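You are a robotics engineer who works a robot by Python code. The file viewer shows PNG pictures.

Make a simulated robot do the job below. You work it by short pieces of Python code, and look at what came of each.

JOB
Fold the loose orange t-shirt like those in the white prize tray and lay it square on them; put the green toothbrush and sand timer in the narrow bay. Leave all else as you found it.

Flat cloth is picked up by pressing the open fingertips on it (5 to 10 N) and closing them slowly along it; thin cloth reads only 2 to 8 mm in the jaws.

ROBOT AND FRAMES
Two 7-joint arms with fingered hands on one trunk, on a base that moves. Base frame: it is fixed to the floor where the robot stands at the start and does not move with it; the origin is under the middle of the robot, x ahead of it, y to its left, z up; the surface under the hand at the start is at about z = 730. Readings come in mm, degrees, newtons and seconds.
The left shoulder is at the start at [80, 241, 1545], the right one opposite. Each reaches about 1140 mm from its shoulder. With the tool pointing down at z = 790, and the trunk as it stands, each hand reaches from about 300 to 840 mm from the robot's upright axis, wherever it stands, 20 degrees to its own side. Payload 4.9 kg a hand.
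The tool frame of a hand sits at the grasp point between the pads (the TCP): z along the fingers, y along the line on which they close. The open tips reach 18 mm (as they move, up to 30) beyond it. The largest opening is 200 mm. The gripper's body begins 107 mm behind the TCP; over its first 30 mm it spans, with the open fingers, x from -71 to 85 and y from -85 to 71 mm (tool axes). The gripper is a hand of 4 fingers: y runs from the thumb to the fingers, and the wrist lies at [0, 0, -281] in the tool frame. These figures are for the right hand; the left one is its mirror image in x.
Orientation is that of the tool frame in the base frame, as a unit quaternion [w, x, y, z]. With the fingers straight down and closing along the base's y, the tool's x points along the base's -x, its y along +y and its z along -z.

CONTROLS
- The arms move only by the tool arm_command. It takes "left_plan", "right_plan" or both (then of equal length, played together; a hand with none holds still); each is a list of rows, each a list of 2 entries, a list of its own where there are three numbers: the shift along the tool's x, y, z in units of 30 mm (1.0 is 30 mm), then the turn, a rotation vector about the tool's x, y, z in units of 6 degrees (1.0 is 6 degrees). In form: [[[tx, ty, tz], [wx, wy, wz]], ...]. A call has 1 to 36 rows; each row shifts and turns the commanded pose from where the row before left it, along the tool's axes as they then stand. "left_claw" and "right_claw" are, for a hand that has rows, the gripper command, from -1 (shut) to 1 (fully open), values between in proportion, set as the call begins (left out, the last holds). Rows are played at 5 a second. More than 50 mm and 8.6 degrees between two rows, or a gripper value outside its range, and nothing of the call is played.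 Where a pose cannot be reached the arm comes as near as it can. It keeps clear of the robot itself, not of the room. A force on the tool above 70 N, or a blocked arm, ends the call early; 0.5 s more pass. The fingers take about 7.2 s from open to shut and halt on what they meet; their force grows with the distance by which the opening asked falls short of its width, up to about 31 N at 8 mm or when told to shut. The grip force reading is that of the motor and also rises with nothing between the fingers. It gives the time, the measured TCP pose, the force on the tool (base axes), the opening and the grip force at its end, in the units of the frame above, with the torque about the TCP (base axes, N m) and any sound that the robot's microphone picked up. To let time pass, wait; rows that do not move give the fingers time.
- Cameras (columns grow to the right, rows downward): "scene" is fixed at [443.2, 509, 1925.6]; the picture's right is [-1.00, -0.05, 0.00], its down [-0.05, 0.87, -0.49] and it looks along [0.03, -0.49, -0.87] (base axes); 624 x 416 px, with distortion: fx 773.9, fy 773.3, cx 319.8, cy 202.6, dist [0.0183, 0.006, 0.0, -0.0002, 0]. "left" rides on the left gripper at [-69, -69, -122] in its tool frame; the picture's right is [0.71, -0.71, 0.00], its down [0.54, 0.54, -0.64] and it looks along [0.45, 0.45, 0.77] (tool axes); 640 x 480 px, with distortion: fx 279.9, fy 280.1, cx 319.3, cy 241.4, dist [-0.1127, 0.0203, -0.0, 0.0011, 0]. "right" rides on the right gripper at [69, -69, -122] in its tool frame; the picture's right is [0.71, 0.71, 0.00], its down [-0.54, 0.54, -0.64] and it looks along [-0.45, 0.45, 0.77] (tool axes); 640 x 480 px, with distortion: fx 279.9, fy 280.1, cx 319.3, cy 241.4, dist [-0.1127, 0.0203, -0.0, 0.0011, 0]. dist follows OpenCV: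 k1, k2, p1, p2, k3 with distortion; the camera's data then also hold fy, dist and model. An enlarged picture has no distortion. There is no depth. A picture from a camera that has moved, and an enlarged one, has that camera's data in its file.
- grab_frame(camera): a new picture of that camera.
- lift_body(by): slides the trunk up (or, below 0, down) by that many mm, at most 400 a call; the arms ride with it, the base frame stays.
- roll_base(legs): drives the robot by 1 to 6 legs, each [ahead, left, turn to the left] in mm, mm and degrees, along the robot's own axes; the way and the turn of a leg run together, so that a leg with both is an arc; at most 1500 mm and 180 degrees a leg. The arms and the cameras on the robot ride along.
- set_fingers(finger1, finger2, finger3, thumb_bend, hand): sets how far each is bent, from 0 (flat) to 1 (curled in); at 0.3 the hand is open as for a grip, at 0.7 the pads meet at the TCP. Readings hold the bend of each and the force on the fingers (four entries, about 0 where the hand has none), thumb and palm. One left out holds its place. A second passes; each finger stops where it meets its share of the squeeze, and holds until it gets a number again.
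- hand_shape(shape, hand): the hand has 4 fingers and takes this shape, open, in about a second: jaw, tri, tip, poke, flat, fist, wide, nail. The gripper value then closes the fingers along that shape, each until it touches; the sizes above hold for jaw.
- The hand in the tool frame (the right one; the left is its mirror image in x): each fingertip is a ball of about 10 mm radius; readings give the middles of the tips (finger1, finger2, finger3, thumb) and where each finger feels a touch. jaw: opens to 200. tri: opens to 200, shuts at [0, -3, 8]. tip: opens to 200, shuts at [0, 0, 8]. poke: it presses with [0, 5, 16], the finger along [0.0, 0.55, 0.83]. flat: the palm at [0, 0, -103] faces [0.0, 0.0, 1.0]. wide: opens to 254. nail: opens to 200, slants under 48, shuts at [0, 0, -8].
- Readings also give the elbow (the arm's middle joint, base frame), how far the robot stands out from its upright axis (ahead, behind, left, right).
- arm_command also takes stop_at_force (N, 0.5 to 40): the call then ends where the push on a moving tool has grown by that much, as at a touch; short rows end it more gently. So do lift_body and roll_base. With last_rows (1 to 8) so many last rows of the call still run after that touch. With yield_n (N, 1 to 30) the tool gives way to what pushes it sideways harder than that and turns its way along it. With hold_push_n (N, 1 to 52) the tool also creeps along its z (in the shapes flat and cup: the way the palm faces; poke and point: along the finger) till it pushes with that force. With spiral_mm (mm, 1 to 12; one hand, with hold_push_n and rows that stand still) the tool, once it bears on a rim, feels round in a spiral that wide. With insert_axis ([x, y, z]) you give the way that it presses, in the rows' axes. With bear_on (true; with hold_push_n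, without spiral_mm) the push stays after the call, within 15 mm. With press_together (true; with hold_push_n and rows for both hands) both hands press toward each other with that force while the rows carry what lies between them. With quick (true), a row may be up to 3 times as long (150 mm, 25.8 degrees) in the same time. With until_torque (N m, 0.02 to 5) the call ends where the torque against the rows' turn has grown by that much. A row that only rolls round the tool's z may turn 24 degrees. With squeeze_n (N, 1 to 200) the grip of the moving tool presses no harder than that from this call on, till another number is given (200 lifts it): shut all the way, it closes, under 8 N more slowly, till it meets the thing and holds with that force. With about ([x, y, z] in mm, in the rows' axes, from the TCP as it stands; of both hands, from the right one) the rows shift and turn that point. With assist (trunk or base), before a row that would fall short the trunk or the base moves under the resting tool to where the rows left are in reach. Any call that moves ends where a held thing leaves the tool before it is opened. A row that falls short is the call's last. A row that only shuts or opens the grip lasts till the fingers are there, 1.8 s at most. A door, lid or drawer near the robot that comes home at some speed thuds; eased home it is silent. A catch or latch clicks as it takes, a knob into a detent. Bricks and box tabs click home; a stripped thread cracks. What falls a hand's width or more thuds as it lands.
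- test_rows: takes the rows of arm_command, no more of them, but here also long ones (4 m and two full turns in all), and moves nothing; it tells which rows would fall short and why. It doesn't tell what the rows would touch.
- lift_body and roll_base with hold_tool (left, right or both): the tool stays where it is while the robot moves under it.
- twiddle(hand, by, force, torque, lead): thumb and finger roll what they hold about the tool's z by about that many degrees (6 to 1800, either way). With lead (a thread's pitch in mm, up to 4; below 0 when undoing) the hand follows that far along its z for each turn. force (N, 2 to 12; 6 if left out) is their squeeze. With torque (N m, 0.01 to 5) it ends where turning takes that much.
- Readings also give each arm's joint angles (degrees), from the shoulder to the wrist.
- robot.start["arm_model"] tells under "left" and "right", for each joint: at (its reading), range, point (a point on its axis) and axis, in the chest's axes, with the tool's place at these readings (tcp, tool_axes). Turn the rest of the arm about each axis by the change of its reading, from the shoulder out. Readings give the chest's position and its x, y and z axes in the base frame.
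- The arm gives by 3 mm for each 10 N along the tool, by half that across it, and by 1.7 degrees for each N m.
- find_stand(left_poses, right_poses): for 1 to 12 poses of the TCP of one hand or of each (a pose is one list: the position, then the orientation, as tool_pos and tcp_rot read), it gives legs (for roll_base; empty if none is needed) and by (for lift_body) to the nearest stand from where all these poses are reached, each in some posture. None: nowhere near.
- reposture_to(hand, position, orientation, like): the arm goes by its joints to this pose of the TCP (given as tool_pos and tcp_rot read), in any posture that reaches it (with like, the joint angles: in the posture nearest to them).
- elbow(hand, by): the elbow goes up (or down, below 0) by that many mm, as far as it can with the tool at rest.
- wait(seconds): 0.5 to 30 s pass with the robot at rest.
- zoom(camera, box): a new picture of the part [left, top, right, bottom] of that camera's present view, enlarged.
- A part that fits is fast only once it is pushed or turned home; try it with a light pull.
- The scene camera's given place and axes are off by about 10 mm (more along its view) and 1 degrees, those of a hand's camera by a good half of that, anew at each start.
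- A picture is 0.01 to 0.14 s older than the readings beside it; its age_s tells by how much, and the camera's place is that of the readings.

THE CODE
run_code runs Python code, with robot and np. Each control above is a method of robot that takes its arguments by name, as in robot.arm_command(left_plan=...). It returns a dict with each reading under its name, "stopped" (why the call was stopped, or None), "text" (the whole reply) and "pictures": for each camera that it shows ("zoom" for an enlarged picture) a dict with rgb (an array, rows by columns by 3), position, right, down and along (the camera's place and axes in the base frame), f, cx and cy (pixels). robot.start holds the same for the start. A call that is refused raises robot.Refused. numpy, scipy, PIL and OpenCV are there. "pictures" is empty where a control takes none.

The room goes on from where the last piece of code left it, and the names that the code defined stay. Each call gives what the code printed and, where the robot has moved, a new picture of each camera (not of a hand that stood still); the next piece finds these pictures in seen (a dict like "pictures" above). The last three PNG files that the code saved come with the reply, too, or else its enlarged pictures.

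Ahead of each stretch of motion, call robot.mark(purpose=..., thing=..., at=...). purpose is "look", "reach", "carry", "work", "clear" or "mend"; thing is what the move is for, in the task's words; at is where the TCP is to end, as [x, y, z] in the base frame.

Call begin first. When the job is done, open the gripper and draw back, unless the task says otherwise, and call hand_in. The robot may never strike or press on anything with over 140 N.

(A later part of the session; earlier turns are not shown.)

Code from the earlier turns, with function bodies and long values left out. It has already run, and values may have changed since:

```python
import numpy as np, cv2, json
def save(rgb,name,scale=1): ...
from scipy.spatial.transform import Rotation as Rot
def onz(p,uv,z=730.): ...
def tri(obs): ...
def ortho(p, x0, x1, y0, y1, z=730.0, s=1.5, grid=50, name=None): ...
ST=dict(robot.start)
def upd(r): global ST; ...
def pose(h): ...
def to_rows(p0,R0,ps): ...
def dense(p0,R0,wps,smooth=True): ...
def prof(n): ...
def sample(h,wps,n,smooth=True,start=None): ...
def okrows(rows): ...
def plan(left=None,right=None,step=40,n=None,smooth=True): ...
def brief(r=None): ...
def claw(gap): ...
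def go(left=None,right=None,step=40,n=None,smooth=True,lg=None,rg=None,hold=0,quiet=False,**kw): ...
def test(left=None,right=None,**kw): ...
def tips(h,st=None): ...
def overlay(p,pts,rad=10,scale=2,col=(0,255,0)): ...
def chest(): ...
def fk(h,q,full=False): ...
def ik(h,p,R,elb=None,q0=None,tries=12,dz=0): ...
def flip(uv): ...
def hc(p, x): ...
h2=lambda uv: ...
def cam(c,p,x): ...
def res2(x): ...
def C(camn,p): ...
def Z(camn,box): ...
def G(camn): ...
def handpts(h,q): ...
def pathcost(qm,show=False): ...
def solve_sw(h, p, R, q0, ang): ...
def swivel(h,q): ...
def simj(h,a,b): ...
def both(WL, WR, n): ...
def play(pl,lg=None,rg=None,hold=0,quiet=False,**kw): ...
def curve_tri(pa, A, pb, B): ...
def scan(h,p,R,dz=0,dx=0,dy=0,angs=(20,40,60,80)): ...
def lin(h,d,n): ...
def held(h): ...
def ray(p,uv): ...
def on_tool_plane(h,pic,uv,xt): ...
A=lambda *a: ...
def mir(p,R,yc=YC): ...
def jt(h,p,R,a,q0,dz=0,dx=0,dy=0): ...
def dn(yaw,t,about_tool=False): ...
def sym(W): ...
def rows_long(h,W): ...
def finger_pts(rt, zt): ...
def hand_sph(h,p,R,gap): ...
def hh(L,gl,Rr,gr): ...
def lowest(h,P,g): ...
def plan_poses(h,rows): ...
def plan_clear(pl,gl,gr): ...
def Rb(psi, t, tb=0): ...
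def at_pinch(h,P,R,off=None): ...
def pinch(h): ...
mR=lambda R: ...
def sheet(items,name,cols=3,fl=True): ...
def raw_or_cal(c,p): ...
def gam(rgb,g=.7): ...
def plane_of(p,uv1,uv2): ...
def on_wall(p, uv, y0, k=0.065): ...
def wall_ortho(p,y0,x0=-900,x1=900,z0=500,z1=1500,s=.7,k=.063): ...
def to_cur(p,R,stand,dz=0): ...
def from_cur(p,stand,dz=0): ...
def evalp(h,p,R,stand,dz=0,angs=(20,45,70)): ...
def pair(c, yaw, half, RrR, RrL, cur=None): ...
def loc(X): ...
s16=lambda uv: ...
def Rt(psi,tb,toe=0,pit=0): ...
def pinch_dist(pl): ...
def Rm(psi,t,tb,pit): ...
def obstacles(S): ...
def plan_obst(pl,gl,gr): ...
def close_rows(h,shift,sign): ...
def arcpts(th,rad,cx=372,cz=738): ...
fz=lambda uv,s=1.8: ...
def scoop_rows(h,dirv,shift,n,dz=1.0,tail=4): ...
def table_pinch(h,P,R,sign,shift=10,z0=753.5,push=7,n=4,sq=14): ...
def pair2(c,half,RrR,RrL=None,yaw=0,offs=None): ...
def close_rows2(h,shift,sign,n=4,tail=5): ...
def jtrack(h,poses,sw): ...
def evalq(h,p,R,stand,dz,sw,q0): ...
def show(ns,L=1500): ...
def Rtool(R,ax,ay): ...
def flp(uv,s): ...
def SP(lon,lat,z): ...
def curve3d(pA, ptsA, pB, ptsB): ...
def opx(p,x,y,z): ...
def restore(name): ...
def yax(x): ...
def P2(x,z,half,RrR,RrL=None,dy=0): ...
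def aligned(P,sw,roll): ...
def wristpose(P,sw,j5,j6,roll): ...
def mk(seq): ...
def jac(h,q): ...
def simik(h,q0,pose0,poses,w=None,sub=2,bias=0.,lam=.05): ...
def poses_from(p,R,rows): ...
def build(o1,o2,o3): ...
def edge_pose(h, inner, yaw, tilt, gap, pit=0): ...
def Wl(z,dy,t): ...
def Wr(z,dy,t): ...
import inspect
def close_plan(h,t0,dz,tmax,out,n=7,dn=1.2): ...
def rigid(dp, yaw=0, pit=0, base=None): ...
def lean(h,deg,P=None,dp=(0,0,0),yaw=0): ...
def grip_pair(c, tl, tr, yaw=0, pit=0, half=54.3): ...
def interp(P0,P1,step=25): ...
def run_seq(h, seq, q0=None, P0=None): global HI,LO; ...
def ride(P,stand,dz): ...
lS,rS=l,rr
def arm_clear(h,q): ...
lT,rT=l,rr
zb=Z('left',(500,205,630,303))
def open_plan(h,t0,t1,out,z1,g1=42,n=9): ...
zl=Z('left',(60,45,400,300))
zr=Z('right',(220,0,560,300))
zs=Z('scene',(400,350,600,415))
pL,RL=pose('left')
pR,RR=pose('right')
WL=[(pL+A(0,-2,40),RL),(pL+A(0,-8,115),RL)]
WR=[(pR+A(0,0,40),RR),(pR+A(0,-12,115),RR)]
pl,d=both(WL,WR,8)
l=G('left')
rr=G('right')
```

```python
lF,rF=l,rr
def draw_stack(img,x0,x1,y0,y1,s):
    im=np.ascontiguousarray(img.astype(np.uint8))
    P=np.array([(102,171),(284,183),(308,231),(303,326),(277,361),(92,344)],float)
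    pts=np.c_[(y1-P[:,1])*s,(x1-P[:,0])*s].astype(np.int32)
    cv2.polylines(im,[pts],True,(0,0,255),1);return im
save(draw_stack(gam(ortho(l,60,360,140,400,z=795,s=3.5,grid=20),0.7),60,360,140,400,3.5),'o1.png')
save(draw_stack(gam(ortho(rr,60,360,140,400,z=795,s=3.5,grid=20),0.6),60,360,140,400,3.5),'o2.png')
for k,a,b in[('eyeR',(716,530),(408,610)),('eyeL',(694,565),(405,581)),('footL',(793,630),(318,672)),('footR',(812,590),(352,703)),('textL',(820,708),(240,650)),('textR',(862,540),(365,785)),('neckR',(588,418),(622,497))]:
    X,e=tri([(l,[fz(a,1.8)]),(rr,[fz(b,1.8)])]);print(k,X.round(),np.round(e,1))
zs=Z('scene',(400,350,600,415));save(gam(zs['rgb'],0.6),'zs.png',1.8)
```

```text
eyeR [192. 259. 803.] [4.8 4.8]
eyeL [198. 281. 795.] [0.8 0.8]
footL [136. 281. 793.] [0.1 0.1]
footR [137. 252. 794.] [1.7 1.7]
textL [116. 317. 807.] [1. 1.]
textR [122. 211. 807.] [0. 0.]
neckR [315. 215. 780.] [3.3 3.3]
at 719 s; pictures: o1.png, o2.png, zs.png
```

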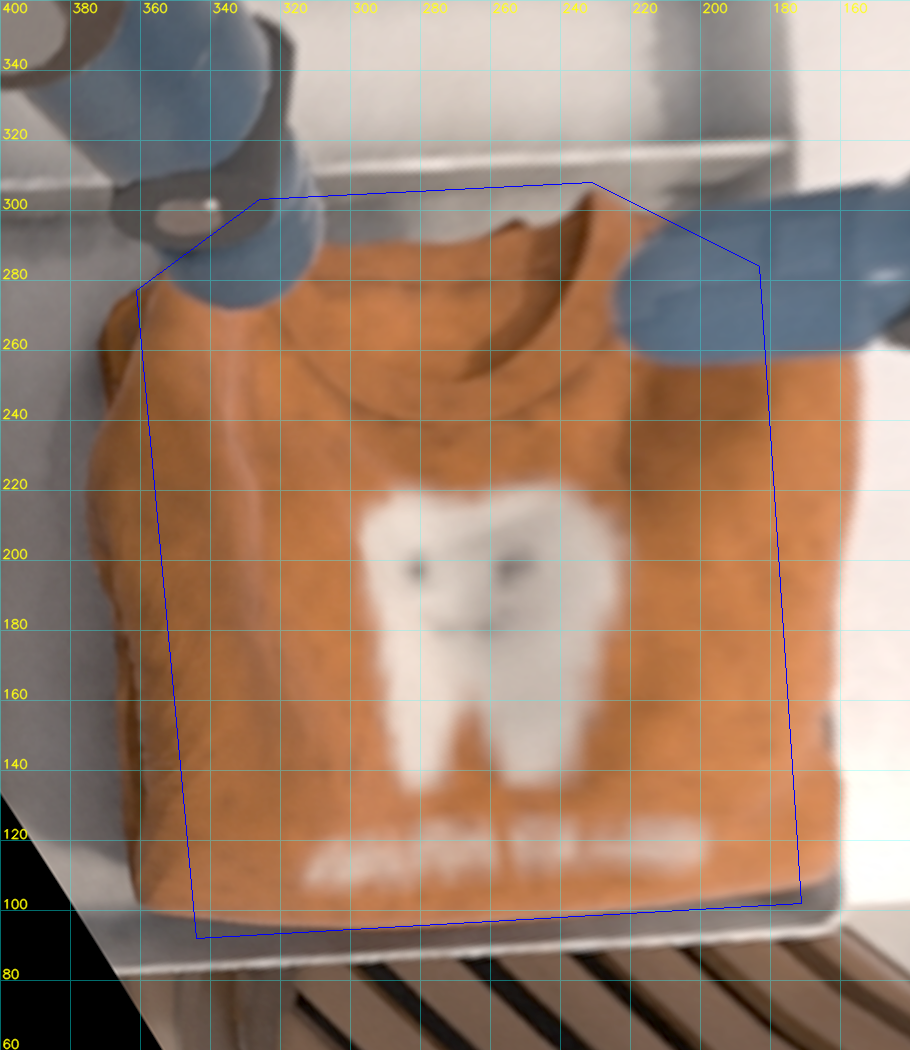

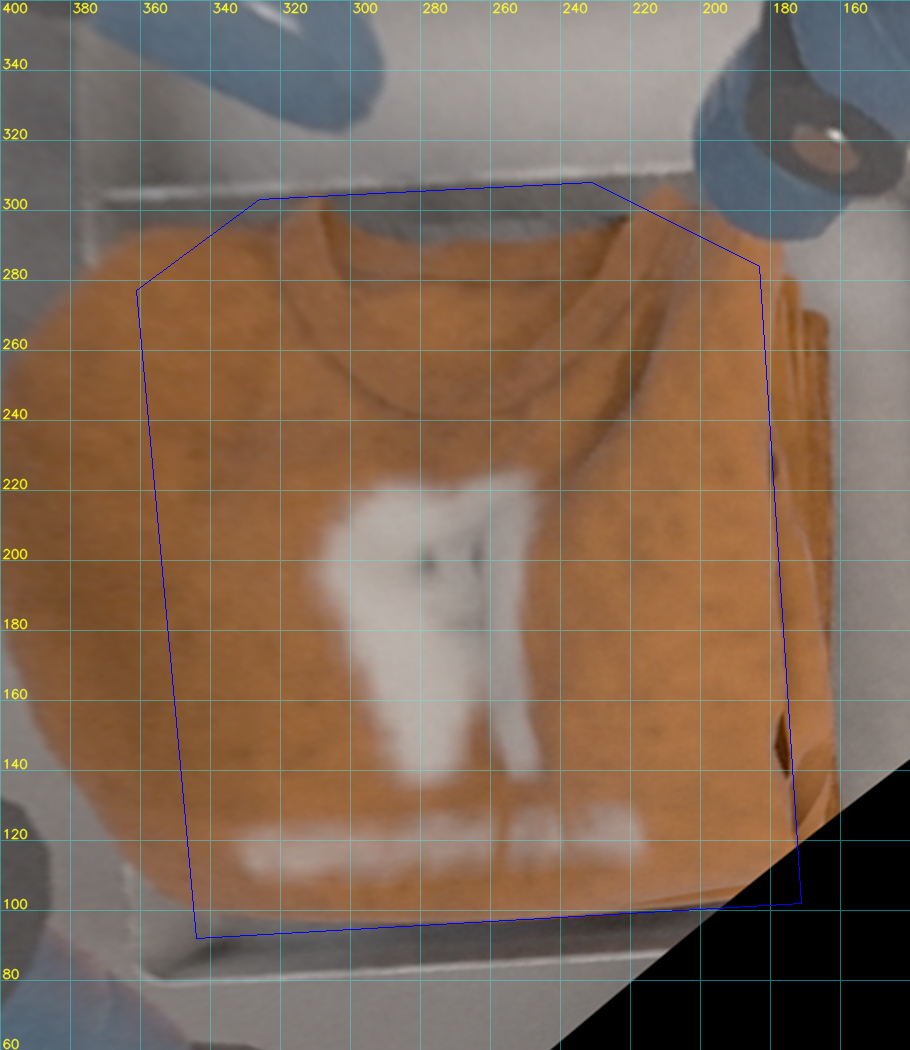

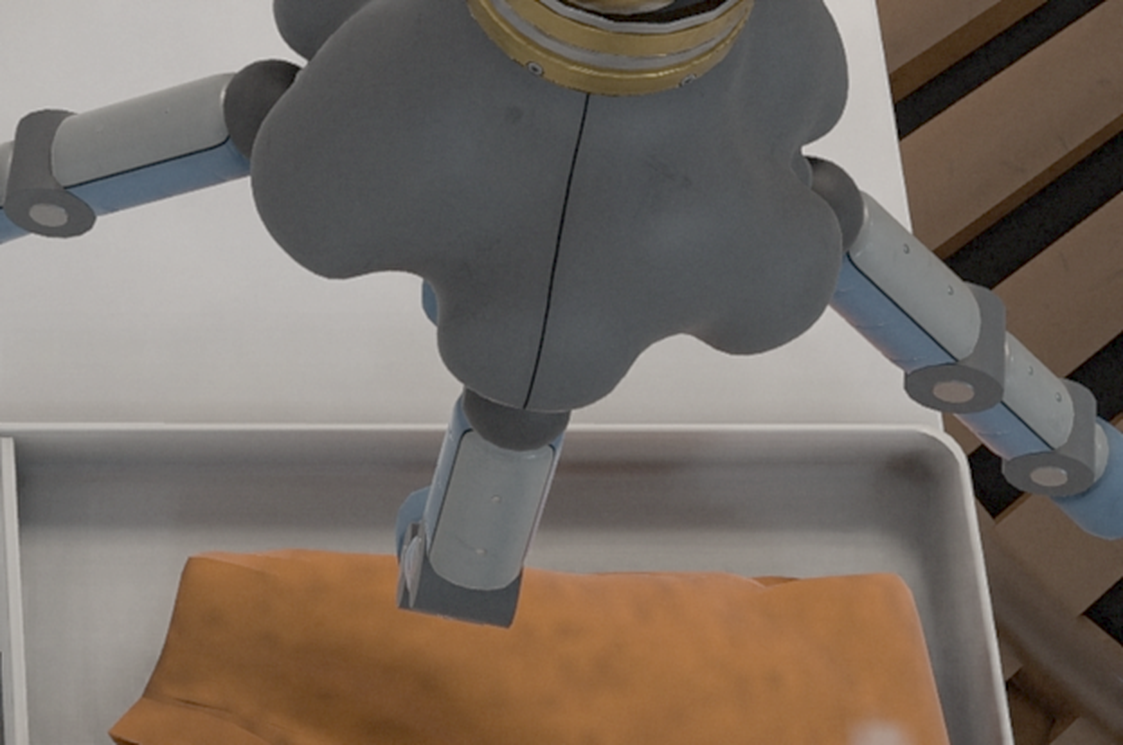

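```python
s=G('scene')
zs1=Z('scene',(140,250,350,390));save(gam(zs1['rgb'],0.7),'zs1.png',1.8)
zr1=Z('right',(170,235,330,355));save(gam(np.rot90(zr1['rgb'],2),0.7),'zr1.png',1.6)
zl1=Z('left',(270,225,510,425));save(gam(np.rot90(zl1['rgb'],2),0.9),'zl1.png',1.8)
print(zs1['rgb'].shape,zr1['rgb'].shape,zl1['rgb'].shape)
```

```text
(414, 624, 3) (480, 640, 3) (480, 640, 3)
at 719 s; pictures: zs1.png, zr1.png, zl1.png
```

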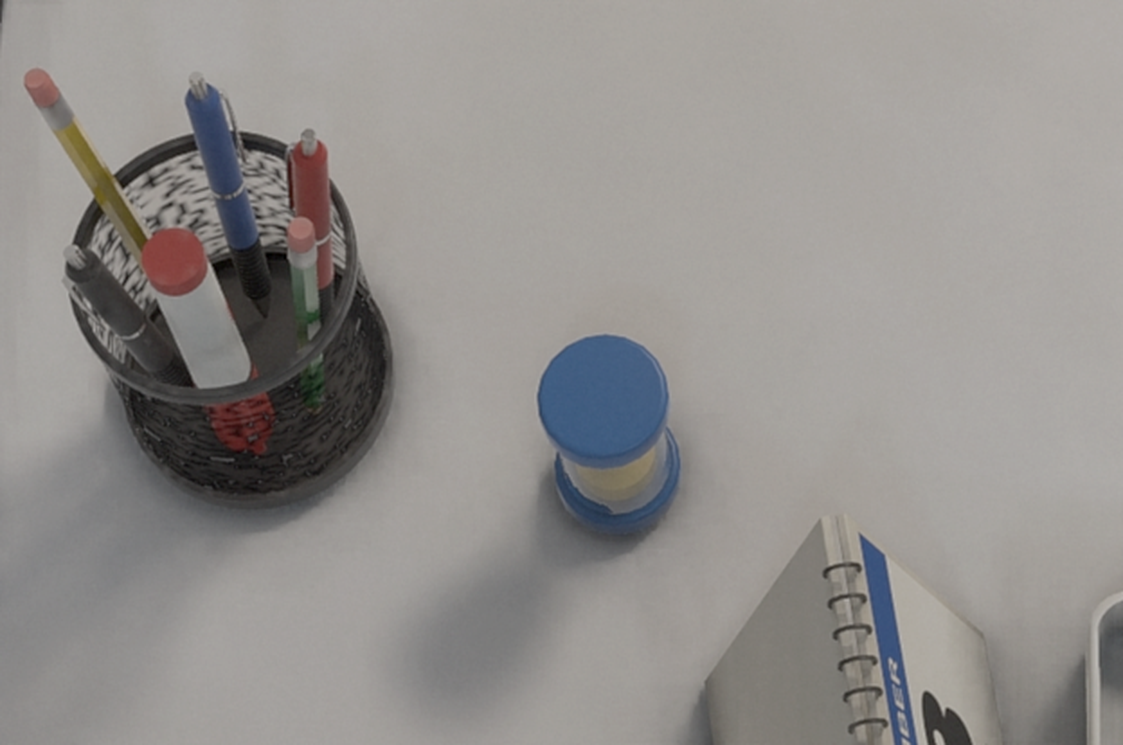

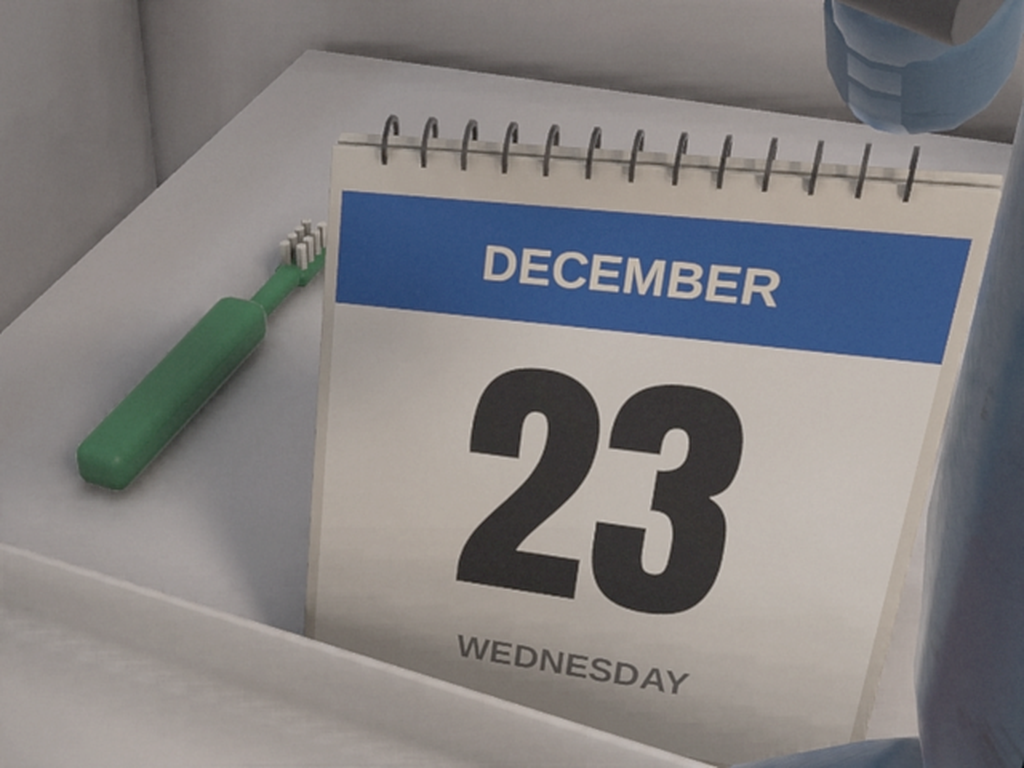

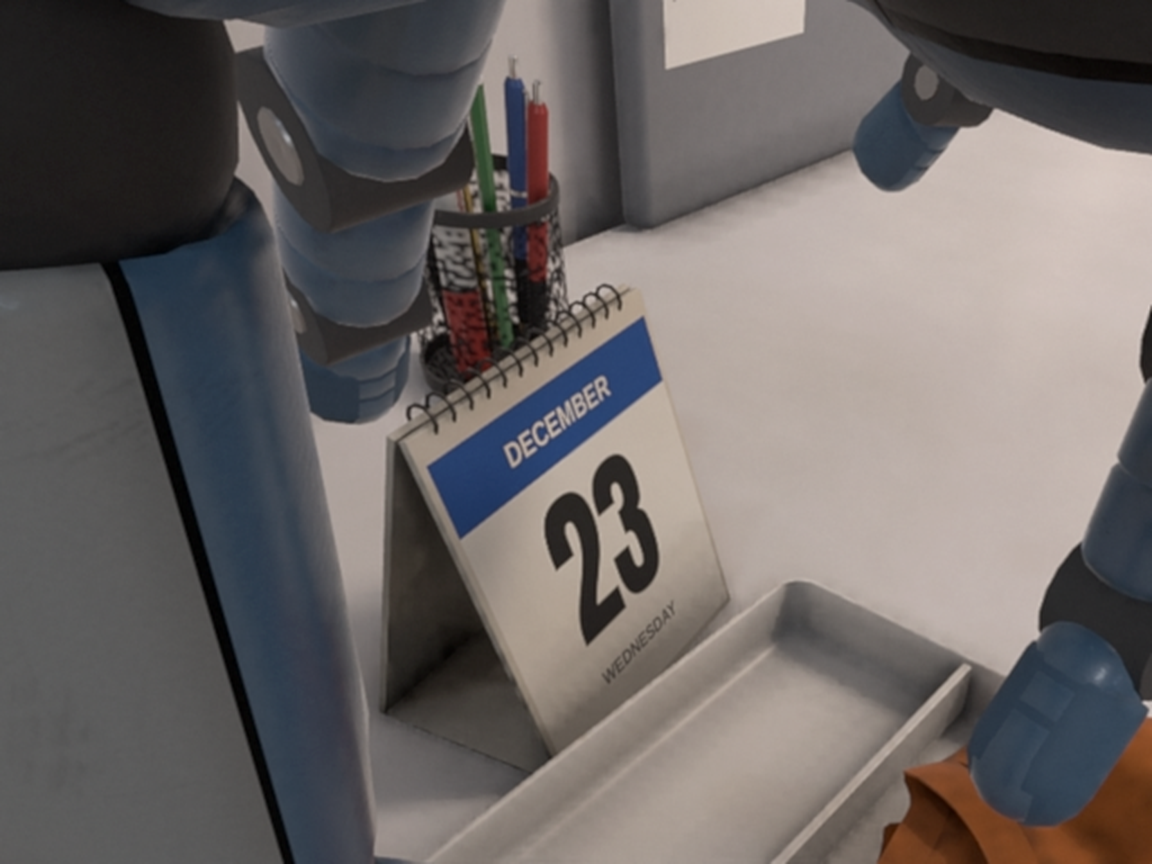

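```python
S_=lambda u:(u[0]/1.8,u[1]/1.8)
def T(name,*obs):
    X,e=tri([(c,[u]) for c,u in obs]);print(name,X.round(1),np.round(e,1));return X
T('cal top L',(zl1,flp((395,437),1.8)),(zr1,flp((337,138),1.6)))
T('cal top R',(zl1,flp((637,288),1.8)),(zs1,S_((835,517))),(rS,fz((862,412),1.6)))
print('cal feet',onz(zl1,[flp(u,1.8) for u in((730,598),(382,712),(553,757))],731).round().tolist(),onz(zs1,[S_((985,635)),S_((707,682))],731).round().tolist(),onz(rS,[fz((790,573),1.6),fz((852,505),1.6)],731).round().tolist())
T('blue pen',(zl1,flp((513,58),1.8)),(zs1,S_((197,78))),(rT,fz((1001,118),1.6)))
T('red pen',(zl1,flp((536,82),1.8)),(zs1,S_((308,135))),(rT,fz((981,130),1.6)))
T('timer top',(zs1,S_((604,395))),(rS,fz((997,487),1.6)),(rT,fz((912,246),1.6)))
print('timer base',onz(zs1,[S_((617,475))],733).round(1),onz(rS,[fz((964,545),1.6)],733).round(1),onz(rT,[fz((904,307),1.6)],733).round(1))
print('timer top rim',onz(zs1,[S_((539,398)),S_((669,398))],794).round(1).tolist())
print('holder rim',onz(zs1,[S_(u) for u in((70,270),(358,260),(215,133),(215,402))],826).round().tolist(),'base',onz(zs1,[S_((393,370)),S_((250,505))],732).round().tolist())
print('green pencil',[onz(zs1,[S_((302,230))],z).round().tolist() for z in(880,900,920)])
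print('bay (left cam)',onz(lF,[fz(u,1.8) for u in((535,333),(617,370),(360,635),(400,437))],757).round().tolist())
print('bay (lT)',onz(lT,[fz(u,1.6) for u in((103,445),(168,523),(240,367),(385,295))],757).round().tolist())
print('bay (rS)',onz(rS,[fz(u,1.6) for u in((752,585),(645,660),(615,430))],757).round().tolist())
print('tb (zb)',onz(zb,[flp(u,1.4) for u in((570,415),(635,378),(363,238),(432,215),(300,170))],741).round(1).tolist(),onz(zb,[flp(u,1.4) for u in((575,437),(645,410))],731).round(1).tolist())
T('tb end top',(zb,flp((603,397),1.4)),(zr1,flp((100,455),1.6)))
T('tb shoulder top',(zb,flp((395,222),1.4)),(zr1,flp((242,301),1.6)))
```

```text
cal top L [467.9 274.2 859.4] [1.3 1.3]
cal top R [497.  148.6 856.9] [2.6 1.9 2. ]
cal feet [[455.0, 142.0, 731.0], [504.0, 285.0, 731.0], [440.0, 259.0, 731.0]] [[459.0, 140.0, 731.0], [540.0, 159.0, 731.0]] [[459.0, 143.0, 731.0], [536.0, 161.0, 731.0]]
blue pen [685.1  36.3 869.8] [2.6 1.8 2.5]
red pen [651.7  52.  870.2] [2.1 1.8 2.2]
timer top [569.6  97.4 795.9] [2.8 3.  0.8]
timer base [[572.4  97.7 733. ]] [[568.2  97.3 733. ]] [[569.4  97.9 733. ]]
timer top rim [[590.3, 96.3, 794.0], [552.8, 94.3, 794.0]]
holder rim [[724.0, 77.0, 826.0], [642.0, 69.0, 826.0], [689.0, 32.0, 826.0], [677.0, 114.0, 826.0]] base [[644.0, 68.0, 732.0], [682.0, 113.0, 732.0]]
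green pencil [[[648.0, 82.0, 880.0]], [[644.0, 90.0, 900.0]], [[640.0, 98.0, 920.0]]]
bay (left cam) [[418.0, 142.0, 757.0], [335.0, 133.0, 757.0], [323.0, 413.0, 757.0], [414.0, 303.0, 757.0]]
bay (lT) [[406.0, 416.0, 757.0], [319.0, 413.0, 757.0], [414.0, 306.0, 757.0], [417.0, 142.0, 757.0]]
bay (rS) [[421.0, 140.0, 757.0], [338.0, 133.0, 757.0], [418.0, 315.0, 757.0]]
tb (zb) [[469.2, 367.1, 741.0], [472.7, 352.4, 741.0], [558.9, 371.9, 741.0], [559.4, 357.8, 741.0], [595.0, 371.4, 741.0]] [[473.5, 367.8, 731.0], [472.9, 353.6, 731.0]]
tb end top [473.1 360.1 743.1] [3.2 3.2]
tb shoulder top [558.8 365.3 745.4] [2.3 2.3]
at 719 s; pictures: none, as the robot has not moved
```

```python
def seg_d(P,a,b):
    a=np.array(a,float);b=np.array(b,float);t=np.clip((P-a)@(b-a)/((b-a)@(b-a)),0,1);return np.linalg.norm(P-a-t[:,None]*(b-a),axis=1)
def quad_pts(a,b,c,d,n=28):
    a,b,c,d=[np.array(x,float) for x in(a,b,c,d)];u,v=np.meshgrid(np.linspace(0,1,n),np.linspace(0,1,n));u=u.reshape(-1,1);v=v.reshape(-1,1)
    return (a*(1-u)+b*u)*(1-v)+(d*(1-u)+c*u)*v
from scipy.spatial import cKDTree
tL,tR=(468,275,866),(497,147,866)
OB={'cal':np.r_[quad_pts((456,140,731),(426,269,731),(464,275,866),(493,146,866)),quad_pts((540,159,731),(507,288,731),(472,277,866),(501,148,866))]}
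th=np.linspace(0,2*np.pi,60)
OB['pens']=np.r_[np.concatenate([np.c_[683+43*np.cos(th),72+43*np.sin(th),np.full(60,z)] for z in range(735,832,6)]),
   np.concatenate([np.linspace(a,b,30)+o for a,b in(((660,65,780),(652,52,872)),((680,50,780),(685,36,872)),((662,72,780),(643,91,905)),((690,60,780),(727,35,905)),((680,80,780),(692,92,875)),((700,75,780),(722,90,875))) for o in([5,0,0],[-5,0,0],[0,5,0],[0,-5,0])])]
def wallq(a,b): return quad_pts((*a,733),(*b,733),(*b,757),(*a,757),70)
OB['tray']=np.r_[wallq((420,140),(407,415)),wallq((423,140),(410,415)),wallq((337,133),(322,413)),wallq((88,120),(421,138)),wallq((78,400),(408,416))]
OB['shirt']=np.r_[quad_pts((100,170,825),(260,172,825),(255,372,825),(95,362,825)),quad_pts((260,172,825),(298,176,805),(291,350,805),(255,372,825)),quad_pts((298,176,805),(316,214,783),(306,322,783),(291,350,805)),quad_pts((316,214,783),(306,322,783),(306,322,740),(316,214,740))]
KD={k:cKDTree(v) for k,v in OB.items()}
def jaw_sph(h,p,R,gap):
    rt=10+gap/2;S=[]
    for d in((0,1),(0,-1),(1,0),(-1,0)):
        for r_,z,rad in finger_pts(rt,8.5): S.append([d[0]*r_,d[1]*r_,z,rad])
        S.append([d[0]*45,d[1]*45,-133,27])
    for z,rad in((-140,45),(-175,42),(-210,42),(-245,45),(-281,58)): S.append([0,0,z,rad])
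    sx=1 if h=='right' else -1
    for q in((69,-69,-124,21),(55,-55,-145,15),(40,-40,-165,15)): S.append([sx*q[0],q[1],q[2],q[3]])
    S=np.array(S,float);return np.c_[np.array(p,float)+R.apply(S[:,:3]),S[:,3]]
def obs2(S,lim=40):
    o={k:round((t.query(S[:,:3])[0]-S[:,3]).min()) for k,t in KD.items()}
    m=S[:,2]-S[:,3]<1220;o['wall']=round((485+.063*S[m,0]-S[m,1]-S[m,3]).min());o['table']=round((S[:,2]-S[:,3]).min()-731,1)
    return {k:v for k,v in o.items() if v<lim}
def Ldown(P,yaw,tilt=0,pit=0):
    R=Rot.from_euler('z',yaw,degrees=True)*Rot.from_euler('y',pit,degrees=True)*mR(Rb(180,0,tilt));return at_pinch('left',P,R,off=(0,0,8.5))
def Rdown(P,yaw):
    R=Rot.from_euler('z',yaw,degrees=True)*Rb(180,0,0);return at_pinch('right',P,R,off=(0,0,8.5))
for pit in(0,2,3.5):
    for g in(32,17): print('pick',pit,g,obs2(hand_sph('left',*Ldown((520,362.7,741),3.3,0,pit),g)[0]))
for x in(366,369,372):
  for z in(747,751):
    print('place',x,z,[obs2(hand_sph('left',*Ldown((x,340,z),-87,0,0),g)[0],25) for g in(17,25)])
for yaw in(20,25,30,35): print('timer',yaw,[obs2(jaw_sph('right',*Rdown((569.5,97.5,z),yaw),g),45) for z,g in((789,55),(789,37),(830,55))])
for yaw in(25,45): print('timer place',yaw,[obs2(jaw_sph('right',*Rdown((378,180,792),yaw),g),45) for g in(37,55)])
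P=Rdown((569.5,97.5,789),28);print('cam',(P[0]+P[1].apply([69,-69,-122])).round())
```

```text
pick 0 32 {'cal': 23, 'tray': 25, 'table': np.float64(0.0)}
pick 0 17 {'cal': 25, 'tray': 11, 'table': np.float64(0.0)}
pick 2 32 {'cal': 25, 'tray': 26, 'table': np.float64(0.0)}
pick 2 17 {'cal': 26, 'tray': 12, 'table': np.float64(0.0)}
pick 3.5 32 {'cal': 26, 'tray': 27, 'table': np.float64(0.0)}
pick 3.5 17 {'cal': 28, 'tray': 12, 'table': np.float64(0.0)}
place 366 747 [{'tray': 3, 'shirt': -1, 'table': np.float64(6.0)}, {'tray': 0, 'shirt': -3, 'wall': 17, 'table': np.float64(6.0)}]
place 366 751 [{'tray': 5, 'shirt': 1, 'table': np.float64(10.0)}, {'tray': 2, 'shirt': -1, 'wall': 17, 'table': np.float64(10.0)}]
place 369 747 [{'tray': 4, 'shirt': 1, 'table': np.float64(6.0)}, {'tray': 1, 'shirt': -1, 'wall': 17, 'table': np.float64(6.0)}]
place 369 751 [{'tray': 6, 'shirt': 3, 'table': np.float64(10.0)}, {'tray': 3, 'shirt': 1, 'wall': 17, 'table': np.float64(10.0)}]
place 372 747 [{'tray': 2, 'shirt': 4, 'table': np.float64(6.0)}, {'tray': -2, 'shirt': 2, 'wall': 17, 'table': np.float64(6.0)}]
place 372 751 [{'tray': 4, 'shirt': 6, 'table': np.float64(10.0)}, {'tray': 1, 'shirt': 4, 'wall': 17, 'table': np.float64(10.0)}]
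timer 20 [{'cal': 24, 'pens': 15}, {'cal': 26, 'pens': 15}, {'cal': 35, 'pens': 12}]
timer 25 [{'cal': 20, 'pens': 18}, {'cal': 21, 'pens': 18}, {'cal': 31, 'pens': 18}]
timer 30 [{'cal': 15, 'pens': 22}, {'cal': 16, 'pens': 22}, {'cal': 26, 'pens': 24}]
timer 35 [{'cal': 10, 'pens': 25}, {'cal': 11, 'pens': 25}, {'cal': 22, 'pens': 29}]
timer place 25 [{'cal': 21, 'tray': 28, 'shirt': 33}, {'cal': 18, 'tray': 25, 'shirt': 29}]
timer place 45 [{'cal': 29, 'tray': 30, 'shirt': 33}, {'cal': 27, 'tray': 27, 'shirt': 27}]
cam [541.   4. 920.]
at 719 s; pictures: none, as the robot has not moved
```

```python
cur=tuple(ST['robot x, y, heading'])
def arm_clear2(h,q,stand,dz):
    pts=fk(h,np.array(q,float),True)[2];sh,el,wr=[from_cur(pts[i],stand,dz) for i in(1,3,5)]
    o=[]
    for p,rad in [(el+(wr-el)*f,65-10*f) for f in np.linspace(0,1,9)]+[(sh+(el-sh)*f,70) for f in(0,.5)]:
        dy=490+.063*p[0]-p[1]
        o.append((np.hypot(max(dy,0),max(p[2]-1060,0))-rad,np.hypot(max(dy-15,0),max(p[2]-1210,0))-rad))
    return np.min(o,axis=0).round().tolist()
LS=[Ldown((380,350,915),-3,2,2),Ldown((505,362,850),3.3,0,2),Ldown((518,362.7,741),3.3,0,2),Ldown((510,362,830),0,0,2),Ldown((430,360,830),-45),Ldown((372,352,810),-87),Ldown((368,350,750),-87)]
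RS=[Rdown((400,30,915),15),Rdown((560,85,890),27),Rdown((569.5,97.5,789),27),Rdown((560,85,840),27),Rdown((440,60,840),32),Rdown((378,180,830),40),Rdown((378,180,792),40)]
for dz in(0,-112):
  for adv in(90,130,170):
    for hd in(34,24):
        a=np.radians(cur[2]);st=(cur[0]+adv*np.cos(a),cur[1]+adv*np.sin(a),hd)
        print(dz,np.round(st))
        for h,SQ in(('left',LS),('right',RS)):
            o=run_seq(h,[(P,st,dz) for P in SQ])
            print('   ',h[0],'m',min(x['m'] for x in o),'err',max(x['err'] for x in o),'j6',min(x['j6'] for x in o),o[2]['q'],o[-1]['q'],np.min([arm_clear2(h,x['q'],st,dz) for x in o],axis=0) if h=='left' else '',o[-1]['el'])
```

```text
0 [-134.  -97.   34.]
    l m 2 err 9.6 j6 39 [-2, 58, -110, 27, 88, -49, -83] [20, 71, -137, 76, 68, -39, -132] [101.  24.] [65, 466, 1382]
    r m 7 err 0.0 j6 42 [28, 70, -133, 65, 87, -43, -37] [18, 71, -135, 81, 72, -45, -15]  [460, -108, 1384]
0 [-134.  -97.   24.]
    l m 9 err 3.2 j6 39 [8, 57, -113, 27, 93, -51, -87] [30, 71, -138, 75, 74, -39, -139] [87. 14.] [108, 474, 1382]
    r m 13 err 0.0 j6 47 [14, 67, -125, 54, 88, -48, -45] [4, 68, -128, 72, 76, -48, -24]  [410, -114, 1366]
0 [-101.  -75.   34.]
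    l m 6 err 4.9 j6 40 [-5, 56, -110, 26, 92, -51, -85] [18, 69, -136, 76, 73, -40, -135] [102.  17.] [106, 474, 1369]
    r m 5 err 0.0 j6 40 [29, 74, -138, 74, 83, -40, -27] [16, 73, -137, 88, 66, -45, -5]  [493, -71, 1398]
0 [-101.  -75.   24.]
    l m 8 err 0.1 j6 41 [9, 57, -115, 31, 91, -52, -83] [29, 69, -139, 76, 73, -41, -138] [81.  2.] [143, 487, 1367]
    r m 10 err 0.0 j6 45 [18, 70, -131, 65, 84, -45, -36] [7, 70, -132, 81, 70, -47, -17]  [457, -111, 1378]
0 [-68. -52.  34.]
    l m 9 err 0.1 j6 42 [-5, 56, -112, 26, 91, -53, -84] [18, 68, -138, 75, 72, -42, -136] [75. -6.] [136, 494, 1361]
    r m 3 err 0.0 j6 37 [30, 76, -142, 81, 77, -37, -19] [18, 72, -139, 93, 60, -46, 0]  [529, -64, 1389]
0 [-68. -52.  24.]
    l m 5 err 0.0 j6 37 [16, 59, -119, 46, 84, -50, -69] [28, 71, -142, 82, 67, -37, -125] [83.  0.] [184, 510, 1380]
    r m 8 err 0.0 j6 43 [20, 71, -135, 73, 81, -43, -29] [7, 69, -133, 87, 66, -47, -10]  [488, -90, 1371]
-112 [-134.  -97.   34.]
    l m 20 err 0.1 j6 52 [-6, 65, -110, 23, 97, -61, -89] [20, 75, -127, 77, 80, -52, -145] [ 81. -10.] [77, 474, 1305]
    r m 15 err 0.0 j6 50 [33, 81, -129, 82, 84, -50, -30] [21, 81, -129, 96, 72, -54, -13]  [490, -120, 1350]
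-112 [-134.  -97.   24.]
    l m 16 err 0.0 j6 47 [17, 68, -116, 46, 91, -57, -76] [35, 78, -131, 86, 77, -47, -140] [ 66. -27.] [93, 511, 1325]
    r m 20 err 0.0 j6 55 [21, 77, -124, 73, 86, -55, -36] [10, 77, -125, 89, 77, -57, -19]  [450, -146, 1321]
-112 [-101.  -75.   34.]
    l m 18 err 0.0 j6 50 [3, 67, -114, 45, 90, -59, -75] [21, 77, -129, 86, 76, -50, -137] [ 85. -14.] [106, 505, 1319]
    r m 11 err 0.0 j6 47 [36, 83, -133, 89, 81, -47, -24] [23, 80, -133, 102, 68, -52, -6]  [525, -115, 1340]
-112 [-101.  -75.   24.]
    l m 12 err 0.0 j6 46 [20, 70, -120, 59, 87, -57, -66] [33, 79, -135, 93, 72, -46, -131] [ 75. -26.] [137, 527, 1331]
    r m 17 err 0.0 j6 53 [23, 79, -127, 80, 82, -53, -30] [11, 78, -127, 94, 71, -56, -14]  [487, -131, 1328]
-112 [-68. -52.  34.]
    l m 13 err 0.0 j6 47 [9, 69, -118, 57, 86, -58, -66] [21, 77, -134, 92, 72, -47, -130] [ 72. -27.] [137, 528, 1316]
    r m 11 err 0.0 j6 46 [37, 85, -135, 97, 76, -46, -16] [23, 81, -132, 108, 63, -54, 2]  [560, -91, 1348]
-112 [-68. -52.  24.]
    l m 8 err 0.0 j6 46 [24, 71, -122, 69, 82, -56, -58] [32, 81, -139, 99, 68, -46, -122] [ 67. -32.] [176, 548, 1344]
    r m 13 err 0.0 j6 50 [26, 81, -131, 88, 80, -50, -23] [13, 78, -131, 101, 68, -55, -7]  [525, -125, 1326]
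at 719 s; pictures: none, as the robot has not moved
```

```python
def ray_min(c,uv):
    p=np.array(c['position'],float);d=np.array(ray(c,[uv]))[0] if True else None
    return p,d
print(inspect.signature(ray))
ax=np.array(cur[:2])
for nm,c,pts in(('lT',lT,[fz(u,1.6) for u in((672,505),(740,485),(820,445),(1020,345),(885,745),(1020,715))]),('lF',lF,[fz(u,1.8) for u in((905,520),(970,490),(1070,835))])):
    for u in pts:
        o=[]
        for z in np.arange(100,900,10):
            X=onz(c,[u],z)[0];o.append((np.linalg.norm(X[:2]-ax),z,X))
        r_,z,X=min(o,key=lambda t:t[0]);print(nm,np.round(u),'min r',round(r_),'at',X.round())
save(gam(ortho(lT,-450,200,-450,300,z=730,s=1.3,grid=50),0.8),'o1.png')
save(gam(s['rgb'],0.7),'s.png',1.6)
```

```text
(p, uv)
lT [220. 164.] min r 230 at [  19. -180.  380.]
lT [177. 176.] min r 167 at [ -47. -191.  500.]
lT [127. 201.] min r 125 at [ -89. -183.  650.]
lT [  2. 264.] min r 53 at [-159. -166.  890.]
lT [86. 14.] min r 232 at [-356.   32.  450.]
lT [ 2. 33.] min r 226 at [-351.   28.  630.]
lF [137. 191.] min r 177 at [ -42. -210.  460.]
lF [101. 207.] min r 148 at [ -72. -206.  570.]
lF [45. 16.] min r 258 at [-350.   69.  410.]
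at 719 s; pictures: o1.png, s.png
```

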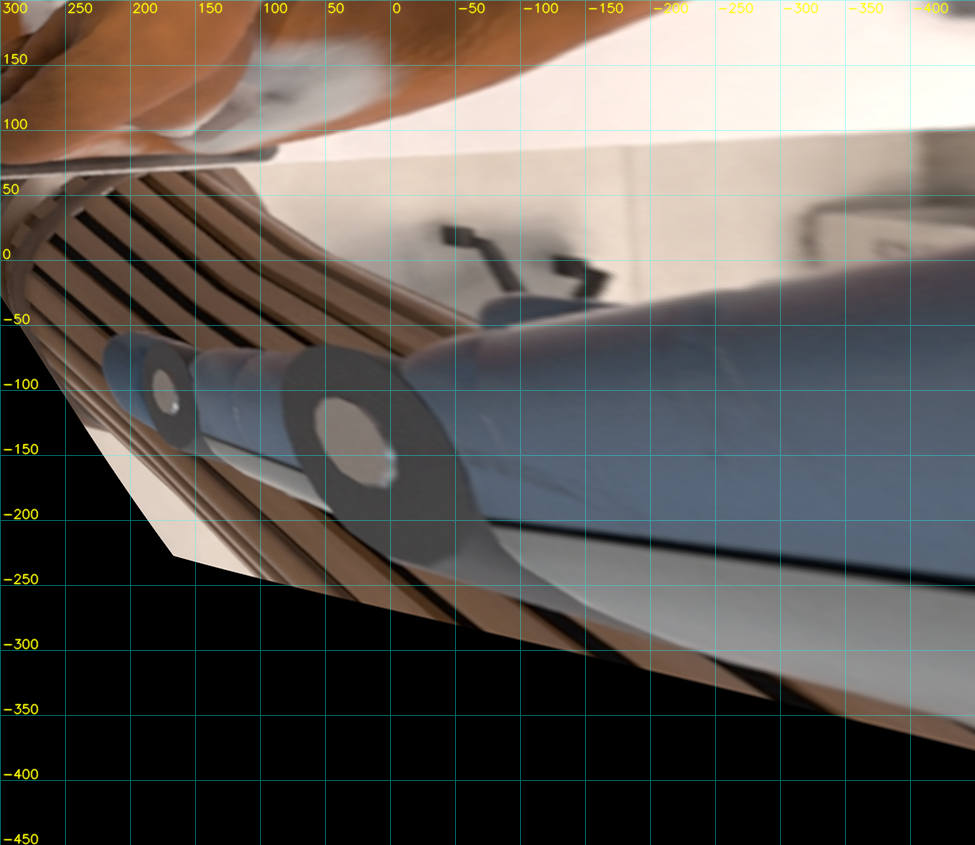

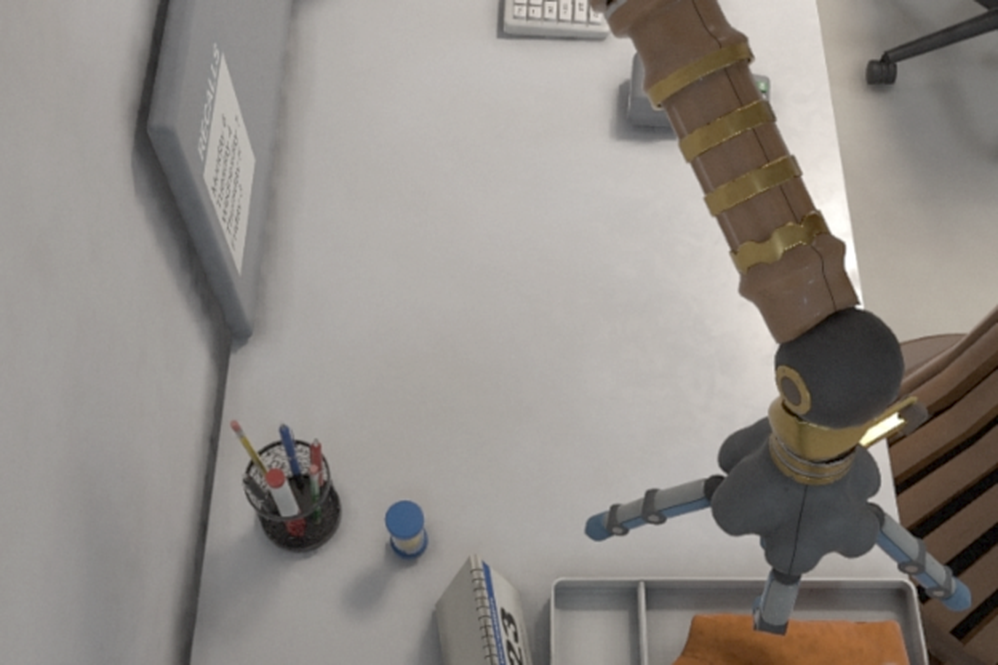

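```python
LS=[Ldown((440,355,900),-3,2,0),Ldown((510,362,830),3.3,0,0),Ldown((518,362.7,741),3.3,0,0),Ldown((510,362,810),0,0,0),Ldown((430,360,820),-45),Ldown((372,352,810),-87),Ldown((368,350,750),-87)]
RS=[Rdown((430,20,925),10),Rdown((560,85,890),27),Rdown((569.5,97.5,789),27),Rdown((560,85,840),27),Rdown((440,60,840),32),Rdown((378,180,830),40),Rdown((378,180,792),40)]
for dz,st in((0,(-78,-137,34)),(0,(-78,-137,28)),(-50,(-78,-137,34)),(-50,(-78,-137,28)),(-50,(-95,-137,30))):
        print(dz,st)
        for h,SQ in(('left',LS),('right',RS)):
            o=run_seq(h,[(ride(pose(h),st,0),st,0),(ride(pose(h),st,dz),st,dz)]+[(P,st,dz) for P in SQ])[2:]
            print('   ',h[0],'m',min(x['m'] for x in o),'err',max(x['err'] for x in o),'j6',min(x['j6'] for x in o),o[2]['q'],o[-1]['q'],np.min([arm_clear2(h,x['q'],st,dz) for x in o],axis=0) if h=='left' else '',o[-1]['el'])
```

```text
0 (-78, -137, 34)
    l m 11 err 2.5 j6 41 [-2, 55, -108, 17, 95, -50, -97] [26, 68, -136, 71, 75, -41, -148] [81. 18.] [82, 444, 1362]
    r m 9 err 0.0 j6 44 [25, 70, -133, 68, 82, -44, -26] [11, 69, -133, 79, 70, -48, -9]  [489, -103, 1371]
0 (-78, -137, 28)
    l m 10 err 0.1 j6 41 [8, 55, -112, 26, 93, -51, -91] [31, 66, -137, 72, 76, -41, -147] [94. 26.] [110, 439, 1347]
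    r m 12 err 0.0 j6 48 [17, 67, -129, 62, 84, -48, -31] [5, 67, -130, 75, 73, -50, -14]  [466, -125, 1358]
-50 (-78, -137, 34)
    l m 14 err 0.0 j6 46 [4, 61, -113, 33, 92, -54, -88] [25, 71, -133, 77, 77, -46, -148] [98. 21.] [95, 448, 1334]
    r m 12 err 0.0 j6 48 [27, 75, -131, 77, 80, -48, -23] [14, 74, -130, 88, 70, -53, -8]  [512, -116, 1358]
-50 (-78, -137, 28)
    l m 11 err 0.0 j6 43 [17, 63, -118, 44, 87, -52, -80] [34, 73, -136, 80, 75, -43, -144] [75.  1.] [104, 471, 1347]
    r m 16 err 0.0 j6 51 [19, 73, -127, 71, 82, -51, -27] [5, 73, -126, 82, 73, -54, -12]  [483, -115, 1353]
-50 (-95, -137, 30)
    l m 14 err 0.0 j6 45 [9, 62, -114, 33, 92, -53, -86] [30, 72, -133, 76, 77, -45, -147] [80.  8.] [90, 458, 1342]
    r m 15 err 0.0 j6 50 [22, 72, -127, 71, 83, -50, -30] [11, 72, -127, 83, 72, -53, -15]  [482, -137, 1345]
at 719 s; pictures: none, as the robot has not moved
```

```python
st=(-78,-137,28)
for f in(.5,1):
    s_=tuple(np.array(cur)+(np.array(st)-np.array(cur))*f)
    PP=[ride(pose(h),s_,0) for h in('left','right')]
    print([p[0].round() for p in PP],obs2(np.r_[hand_sph('left',*PP[0],43)[0],hand_sph('right',*PP[1],43)[0]],90))
robot.mark(purpose='reach',thing='green toothbrush',at=[518,363,750])
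r=upd(robot.roll_base(legs=[[116.5,-58.6,-6]]));brief(r);print(ST['robot x, y, heading'])
l=G('left');rr=G('right')
save(gam(np.rot90(l['rgb'],2),0.8),'l.png',1.6)
save(gam(np.rot90(rr['rgb'],2),0.7),'r.png',1.6)
```

```text
[array([332., 333., 924.]), array([329., 149., 924.])] {'cal': 59, 'wall': 56}
[array([421., 312., 924.]), array([409., 128., 924.])] {'cal': 64, 'pens': 82, 'wall': 80}
left p [419.1 311.6 923.5] z [-0.07 -0.09 -0.99] y [-0.25 -0.96  0.11] F [0.8, 0.2, 0.5] gap 43.2 grip 0.0 J [32.8, 77.6, -122.8, 84.4, 86.3, -57.9, -78.5] elb [119.0, 470.9, 1439.0]
right p [406.9 128.1 924.3] z [-0.    0.17 -0.99] y [0.26 0.95 0.16] F [0.4, -0.6, 1.6] gap 42.9 grip 0.1 J [26.9, 71.8, -121.9, 102.4, 57.8, -56.2, 42.5] elb [524.0, -269.0, 1396.0]
t 720.8 stopped None chest [-69.8, -135.2, 1556.8]
[-76.4, -139.9, 27.9]
at 721 s; pictures: scene, right, left, l.png, r.png
```

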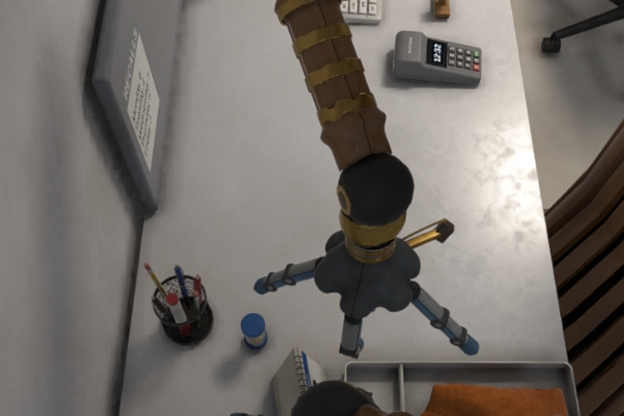

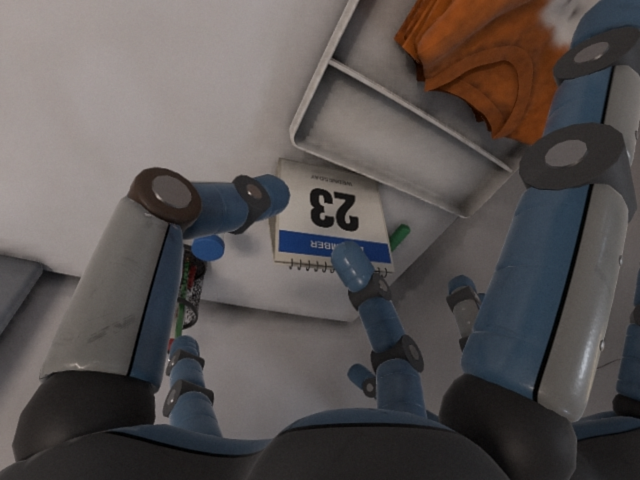

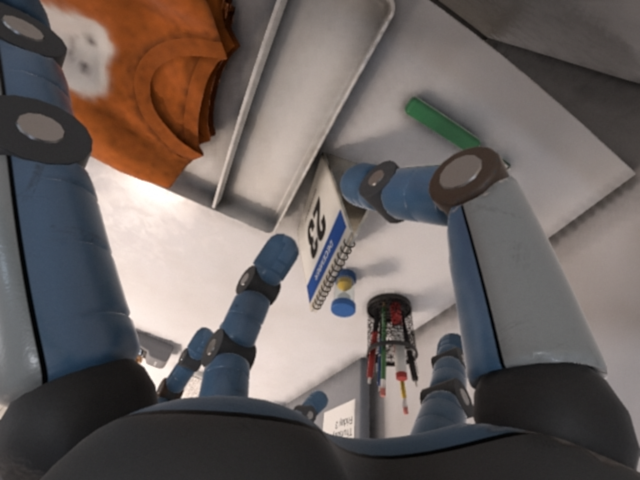

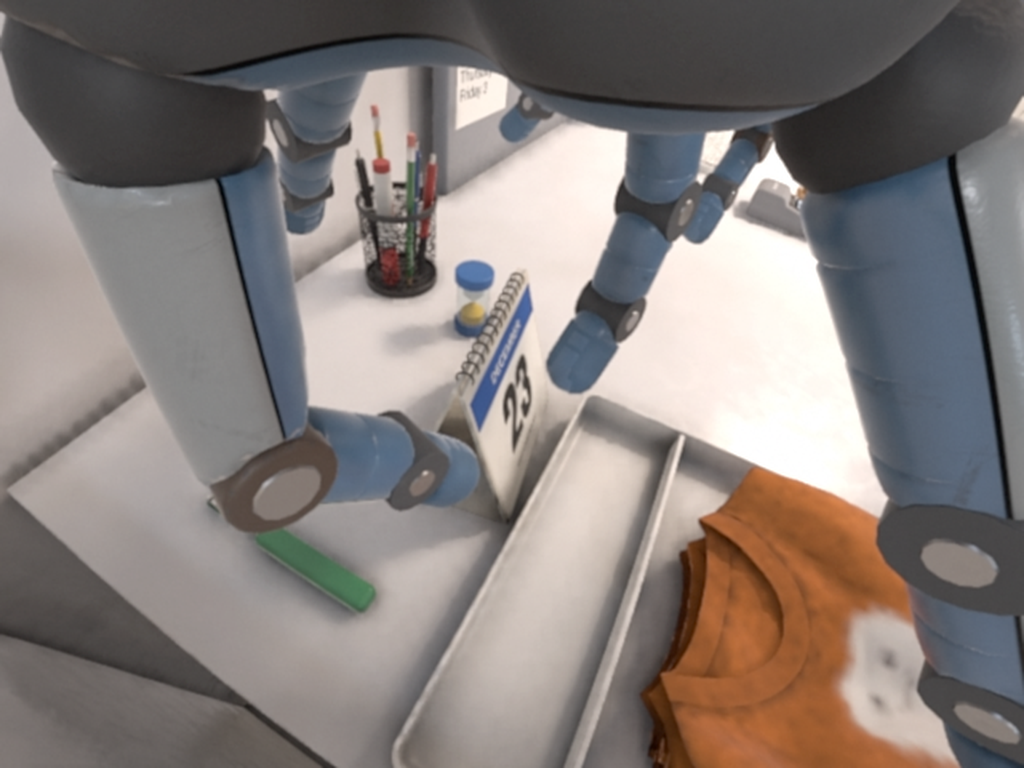

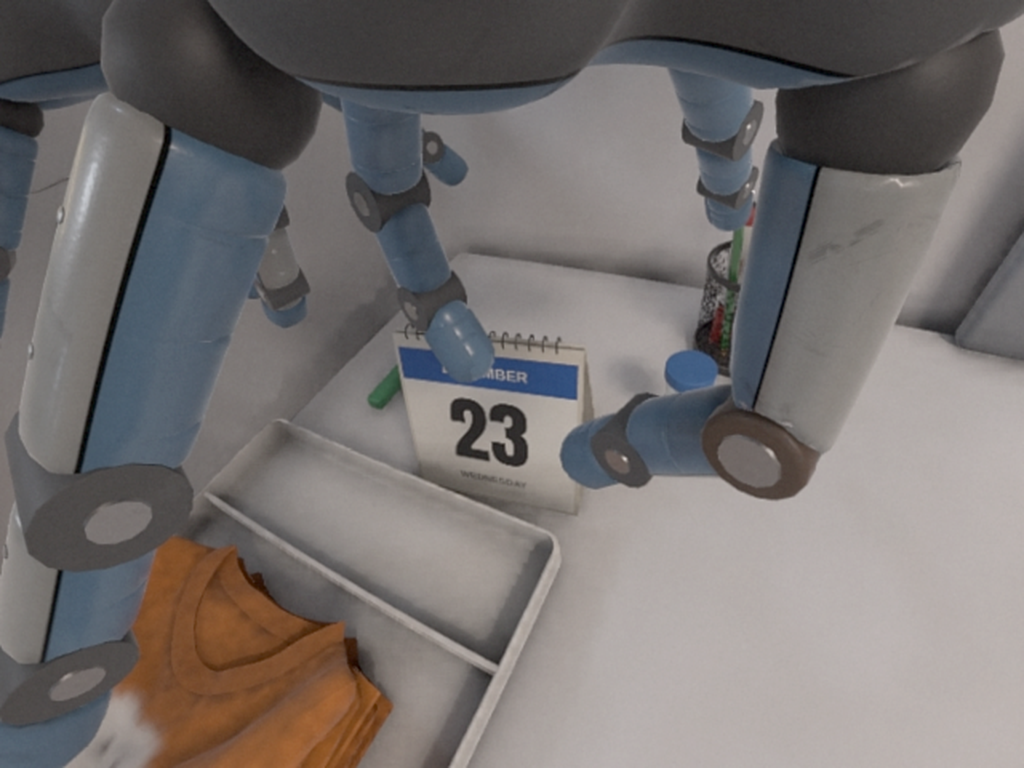

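```python
zb=Z('left',(390,80,510,170));save(gam(np.rot90(zb['rgb'],2),0.9),'zb.png',1.4)
save(gam(ortho(l,300,640,260,440,z=742,s=3.5,grid=10),0.9),'o1.png')
T('green pencil',(l,fz((412,135),1.6)),(zs1,S_((302,228))))
T('timer top',(l,fz((474,271),1.6)),(rr,fz((690,366),1.6)))
T('divider R',(l,fz((682,436),1.6)),(rr,fz((497,671),1.6)))
T('far R corner',(l,fz((591,397),1.6)),(rr,fz((556,543),1.6)))
T('far L corner',(l,fz((396,750),1.6)),(rr,fz((280,421),1.6)))
T('L neck',(l,fz((660,677),1.6)),(rr,fz((233,547),1.6)))
print('divider',onz(l,[fz((682,436),1.6),fz((574,760),1.6)],756).round(1).tolist(),onz(rr,[fz((497,671),1.6),fz((207,495),1.6)],756).round(1).tolist())
print('far wall',onz(l,[fz((575,415),1.6),fz((420,700),1.6)],756).round(1).tolist(),onz(rr,[fz((530,527),1.6),fz((300,427),1.6)],756).round(1).tolist())
```

```text
green pencil [644.6  89.3 898.8] [0.2 0.2]
timer top [570.1  98.2 797.9] [1.5 1.5]
divider R [340.3 132.4 754.9] [1.1 1.1]
far R corner [422.7 138.  755.3] [1.7 1.7]
far L corner [410.2 414.4 759.3] [0.9 0.9]
L neck [309.4 320.9 783.1] [0.3 0.3]
divider [[339.4, 133.7, 756.0], [328.4, 372.8, 756.0]] [[341.3, 131.9, 756.0], [325.1, 414.1, 756.0]]
far wall [[424.6, 165.3, 756.0], [412.8, 389.8, 756.0]] [[426.7, 158.4, 756.0], [416.2, 392.5, 756.0]]
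at 721 s; pictures: zb.png, o1.png
```

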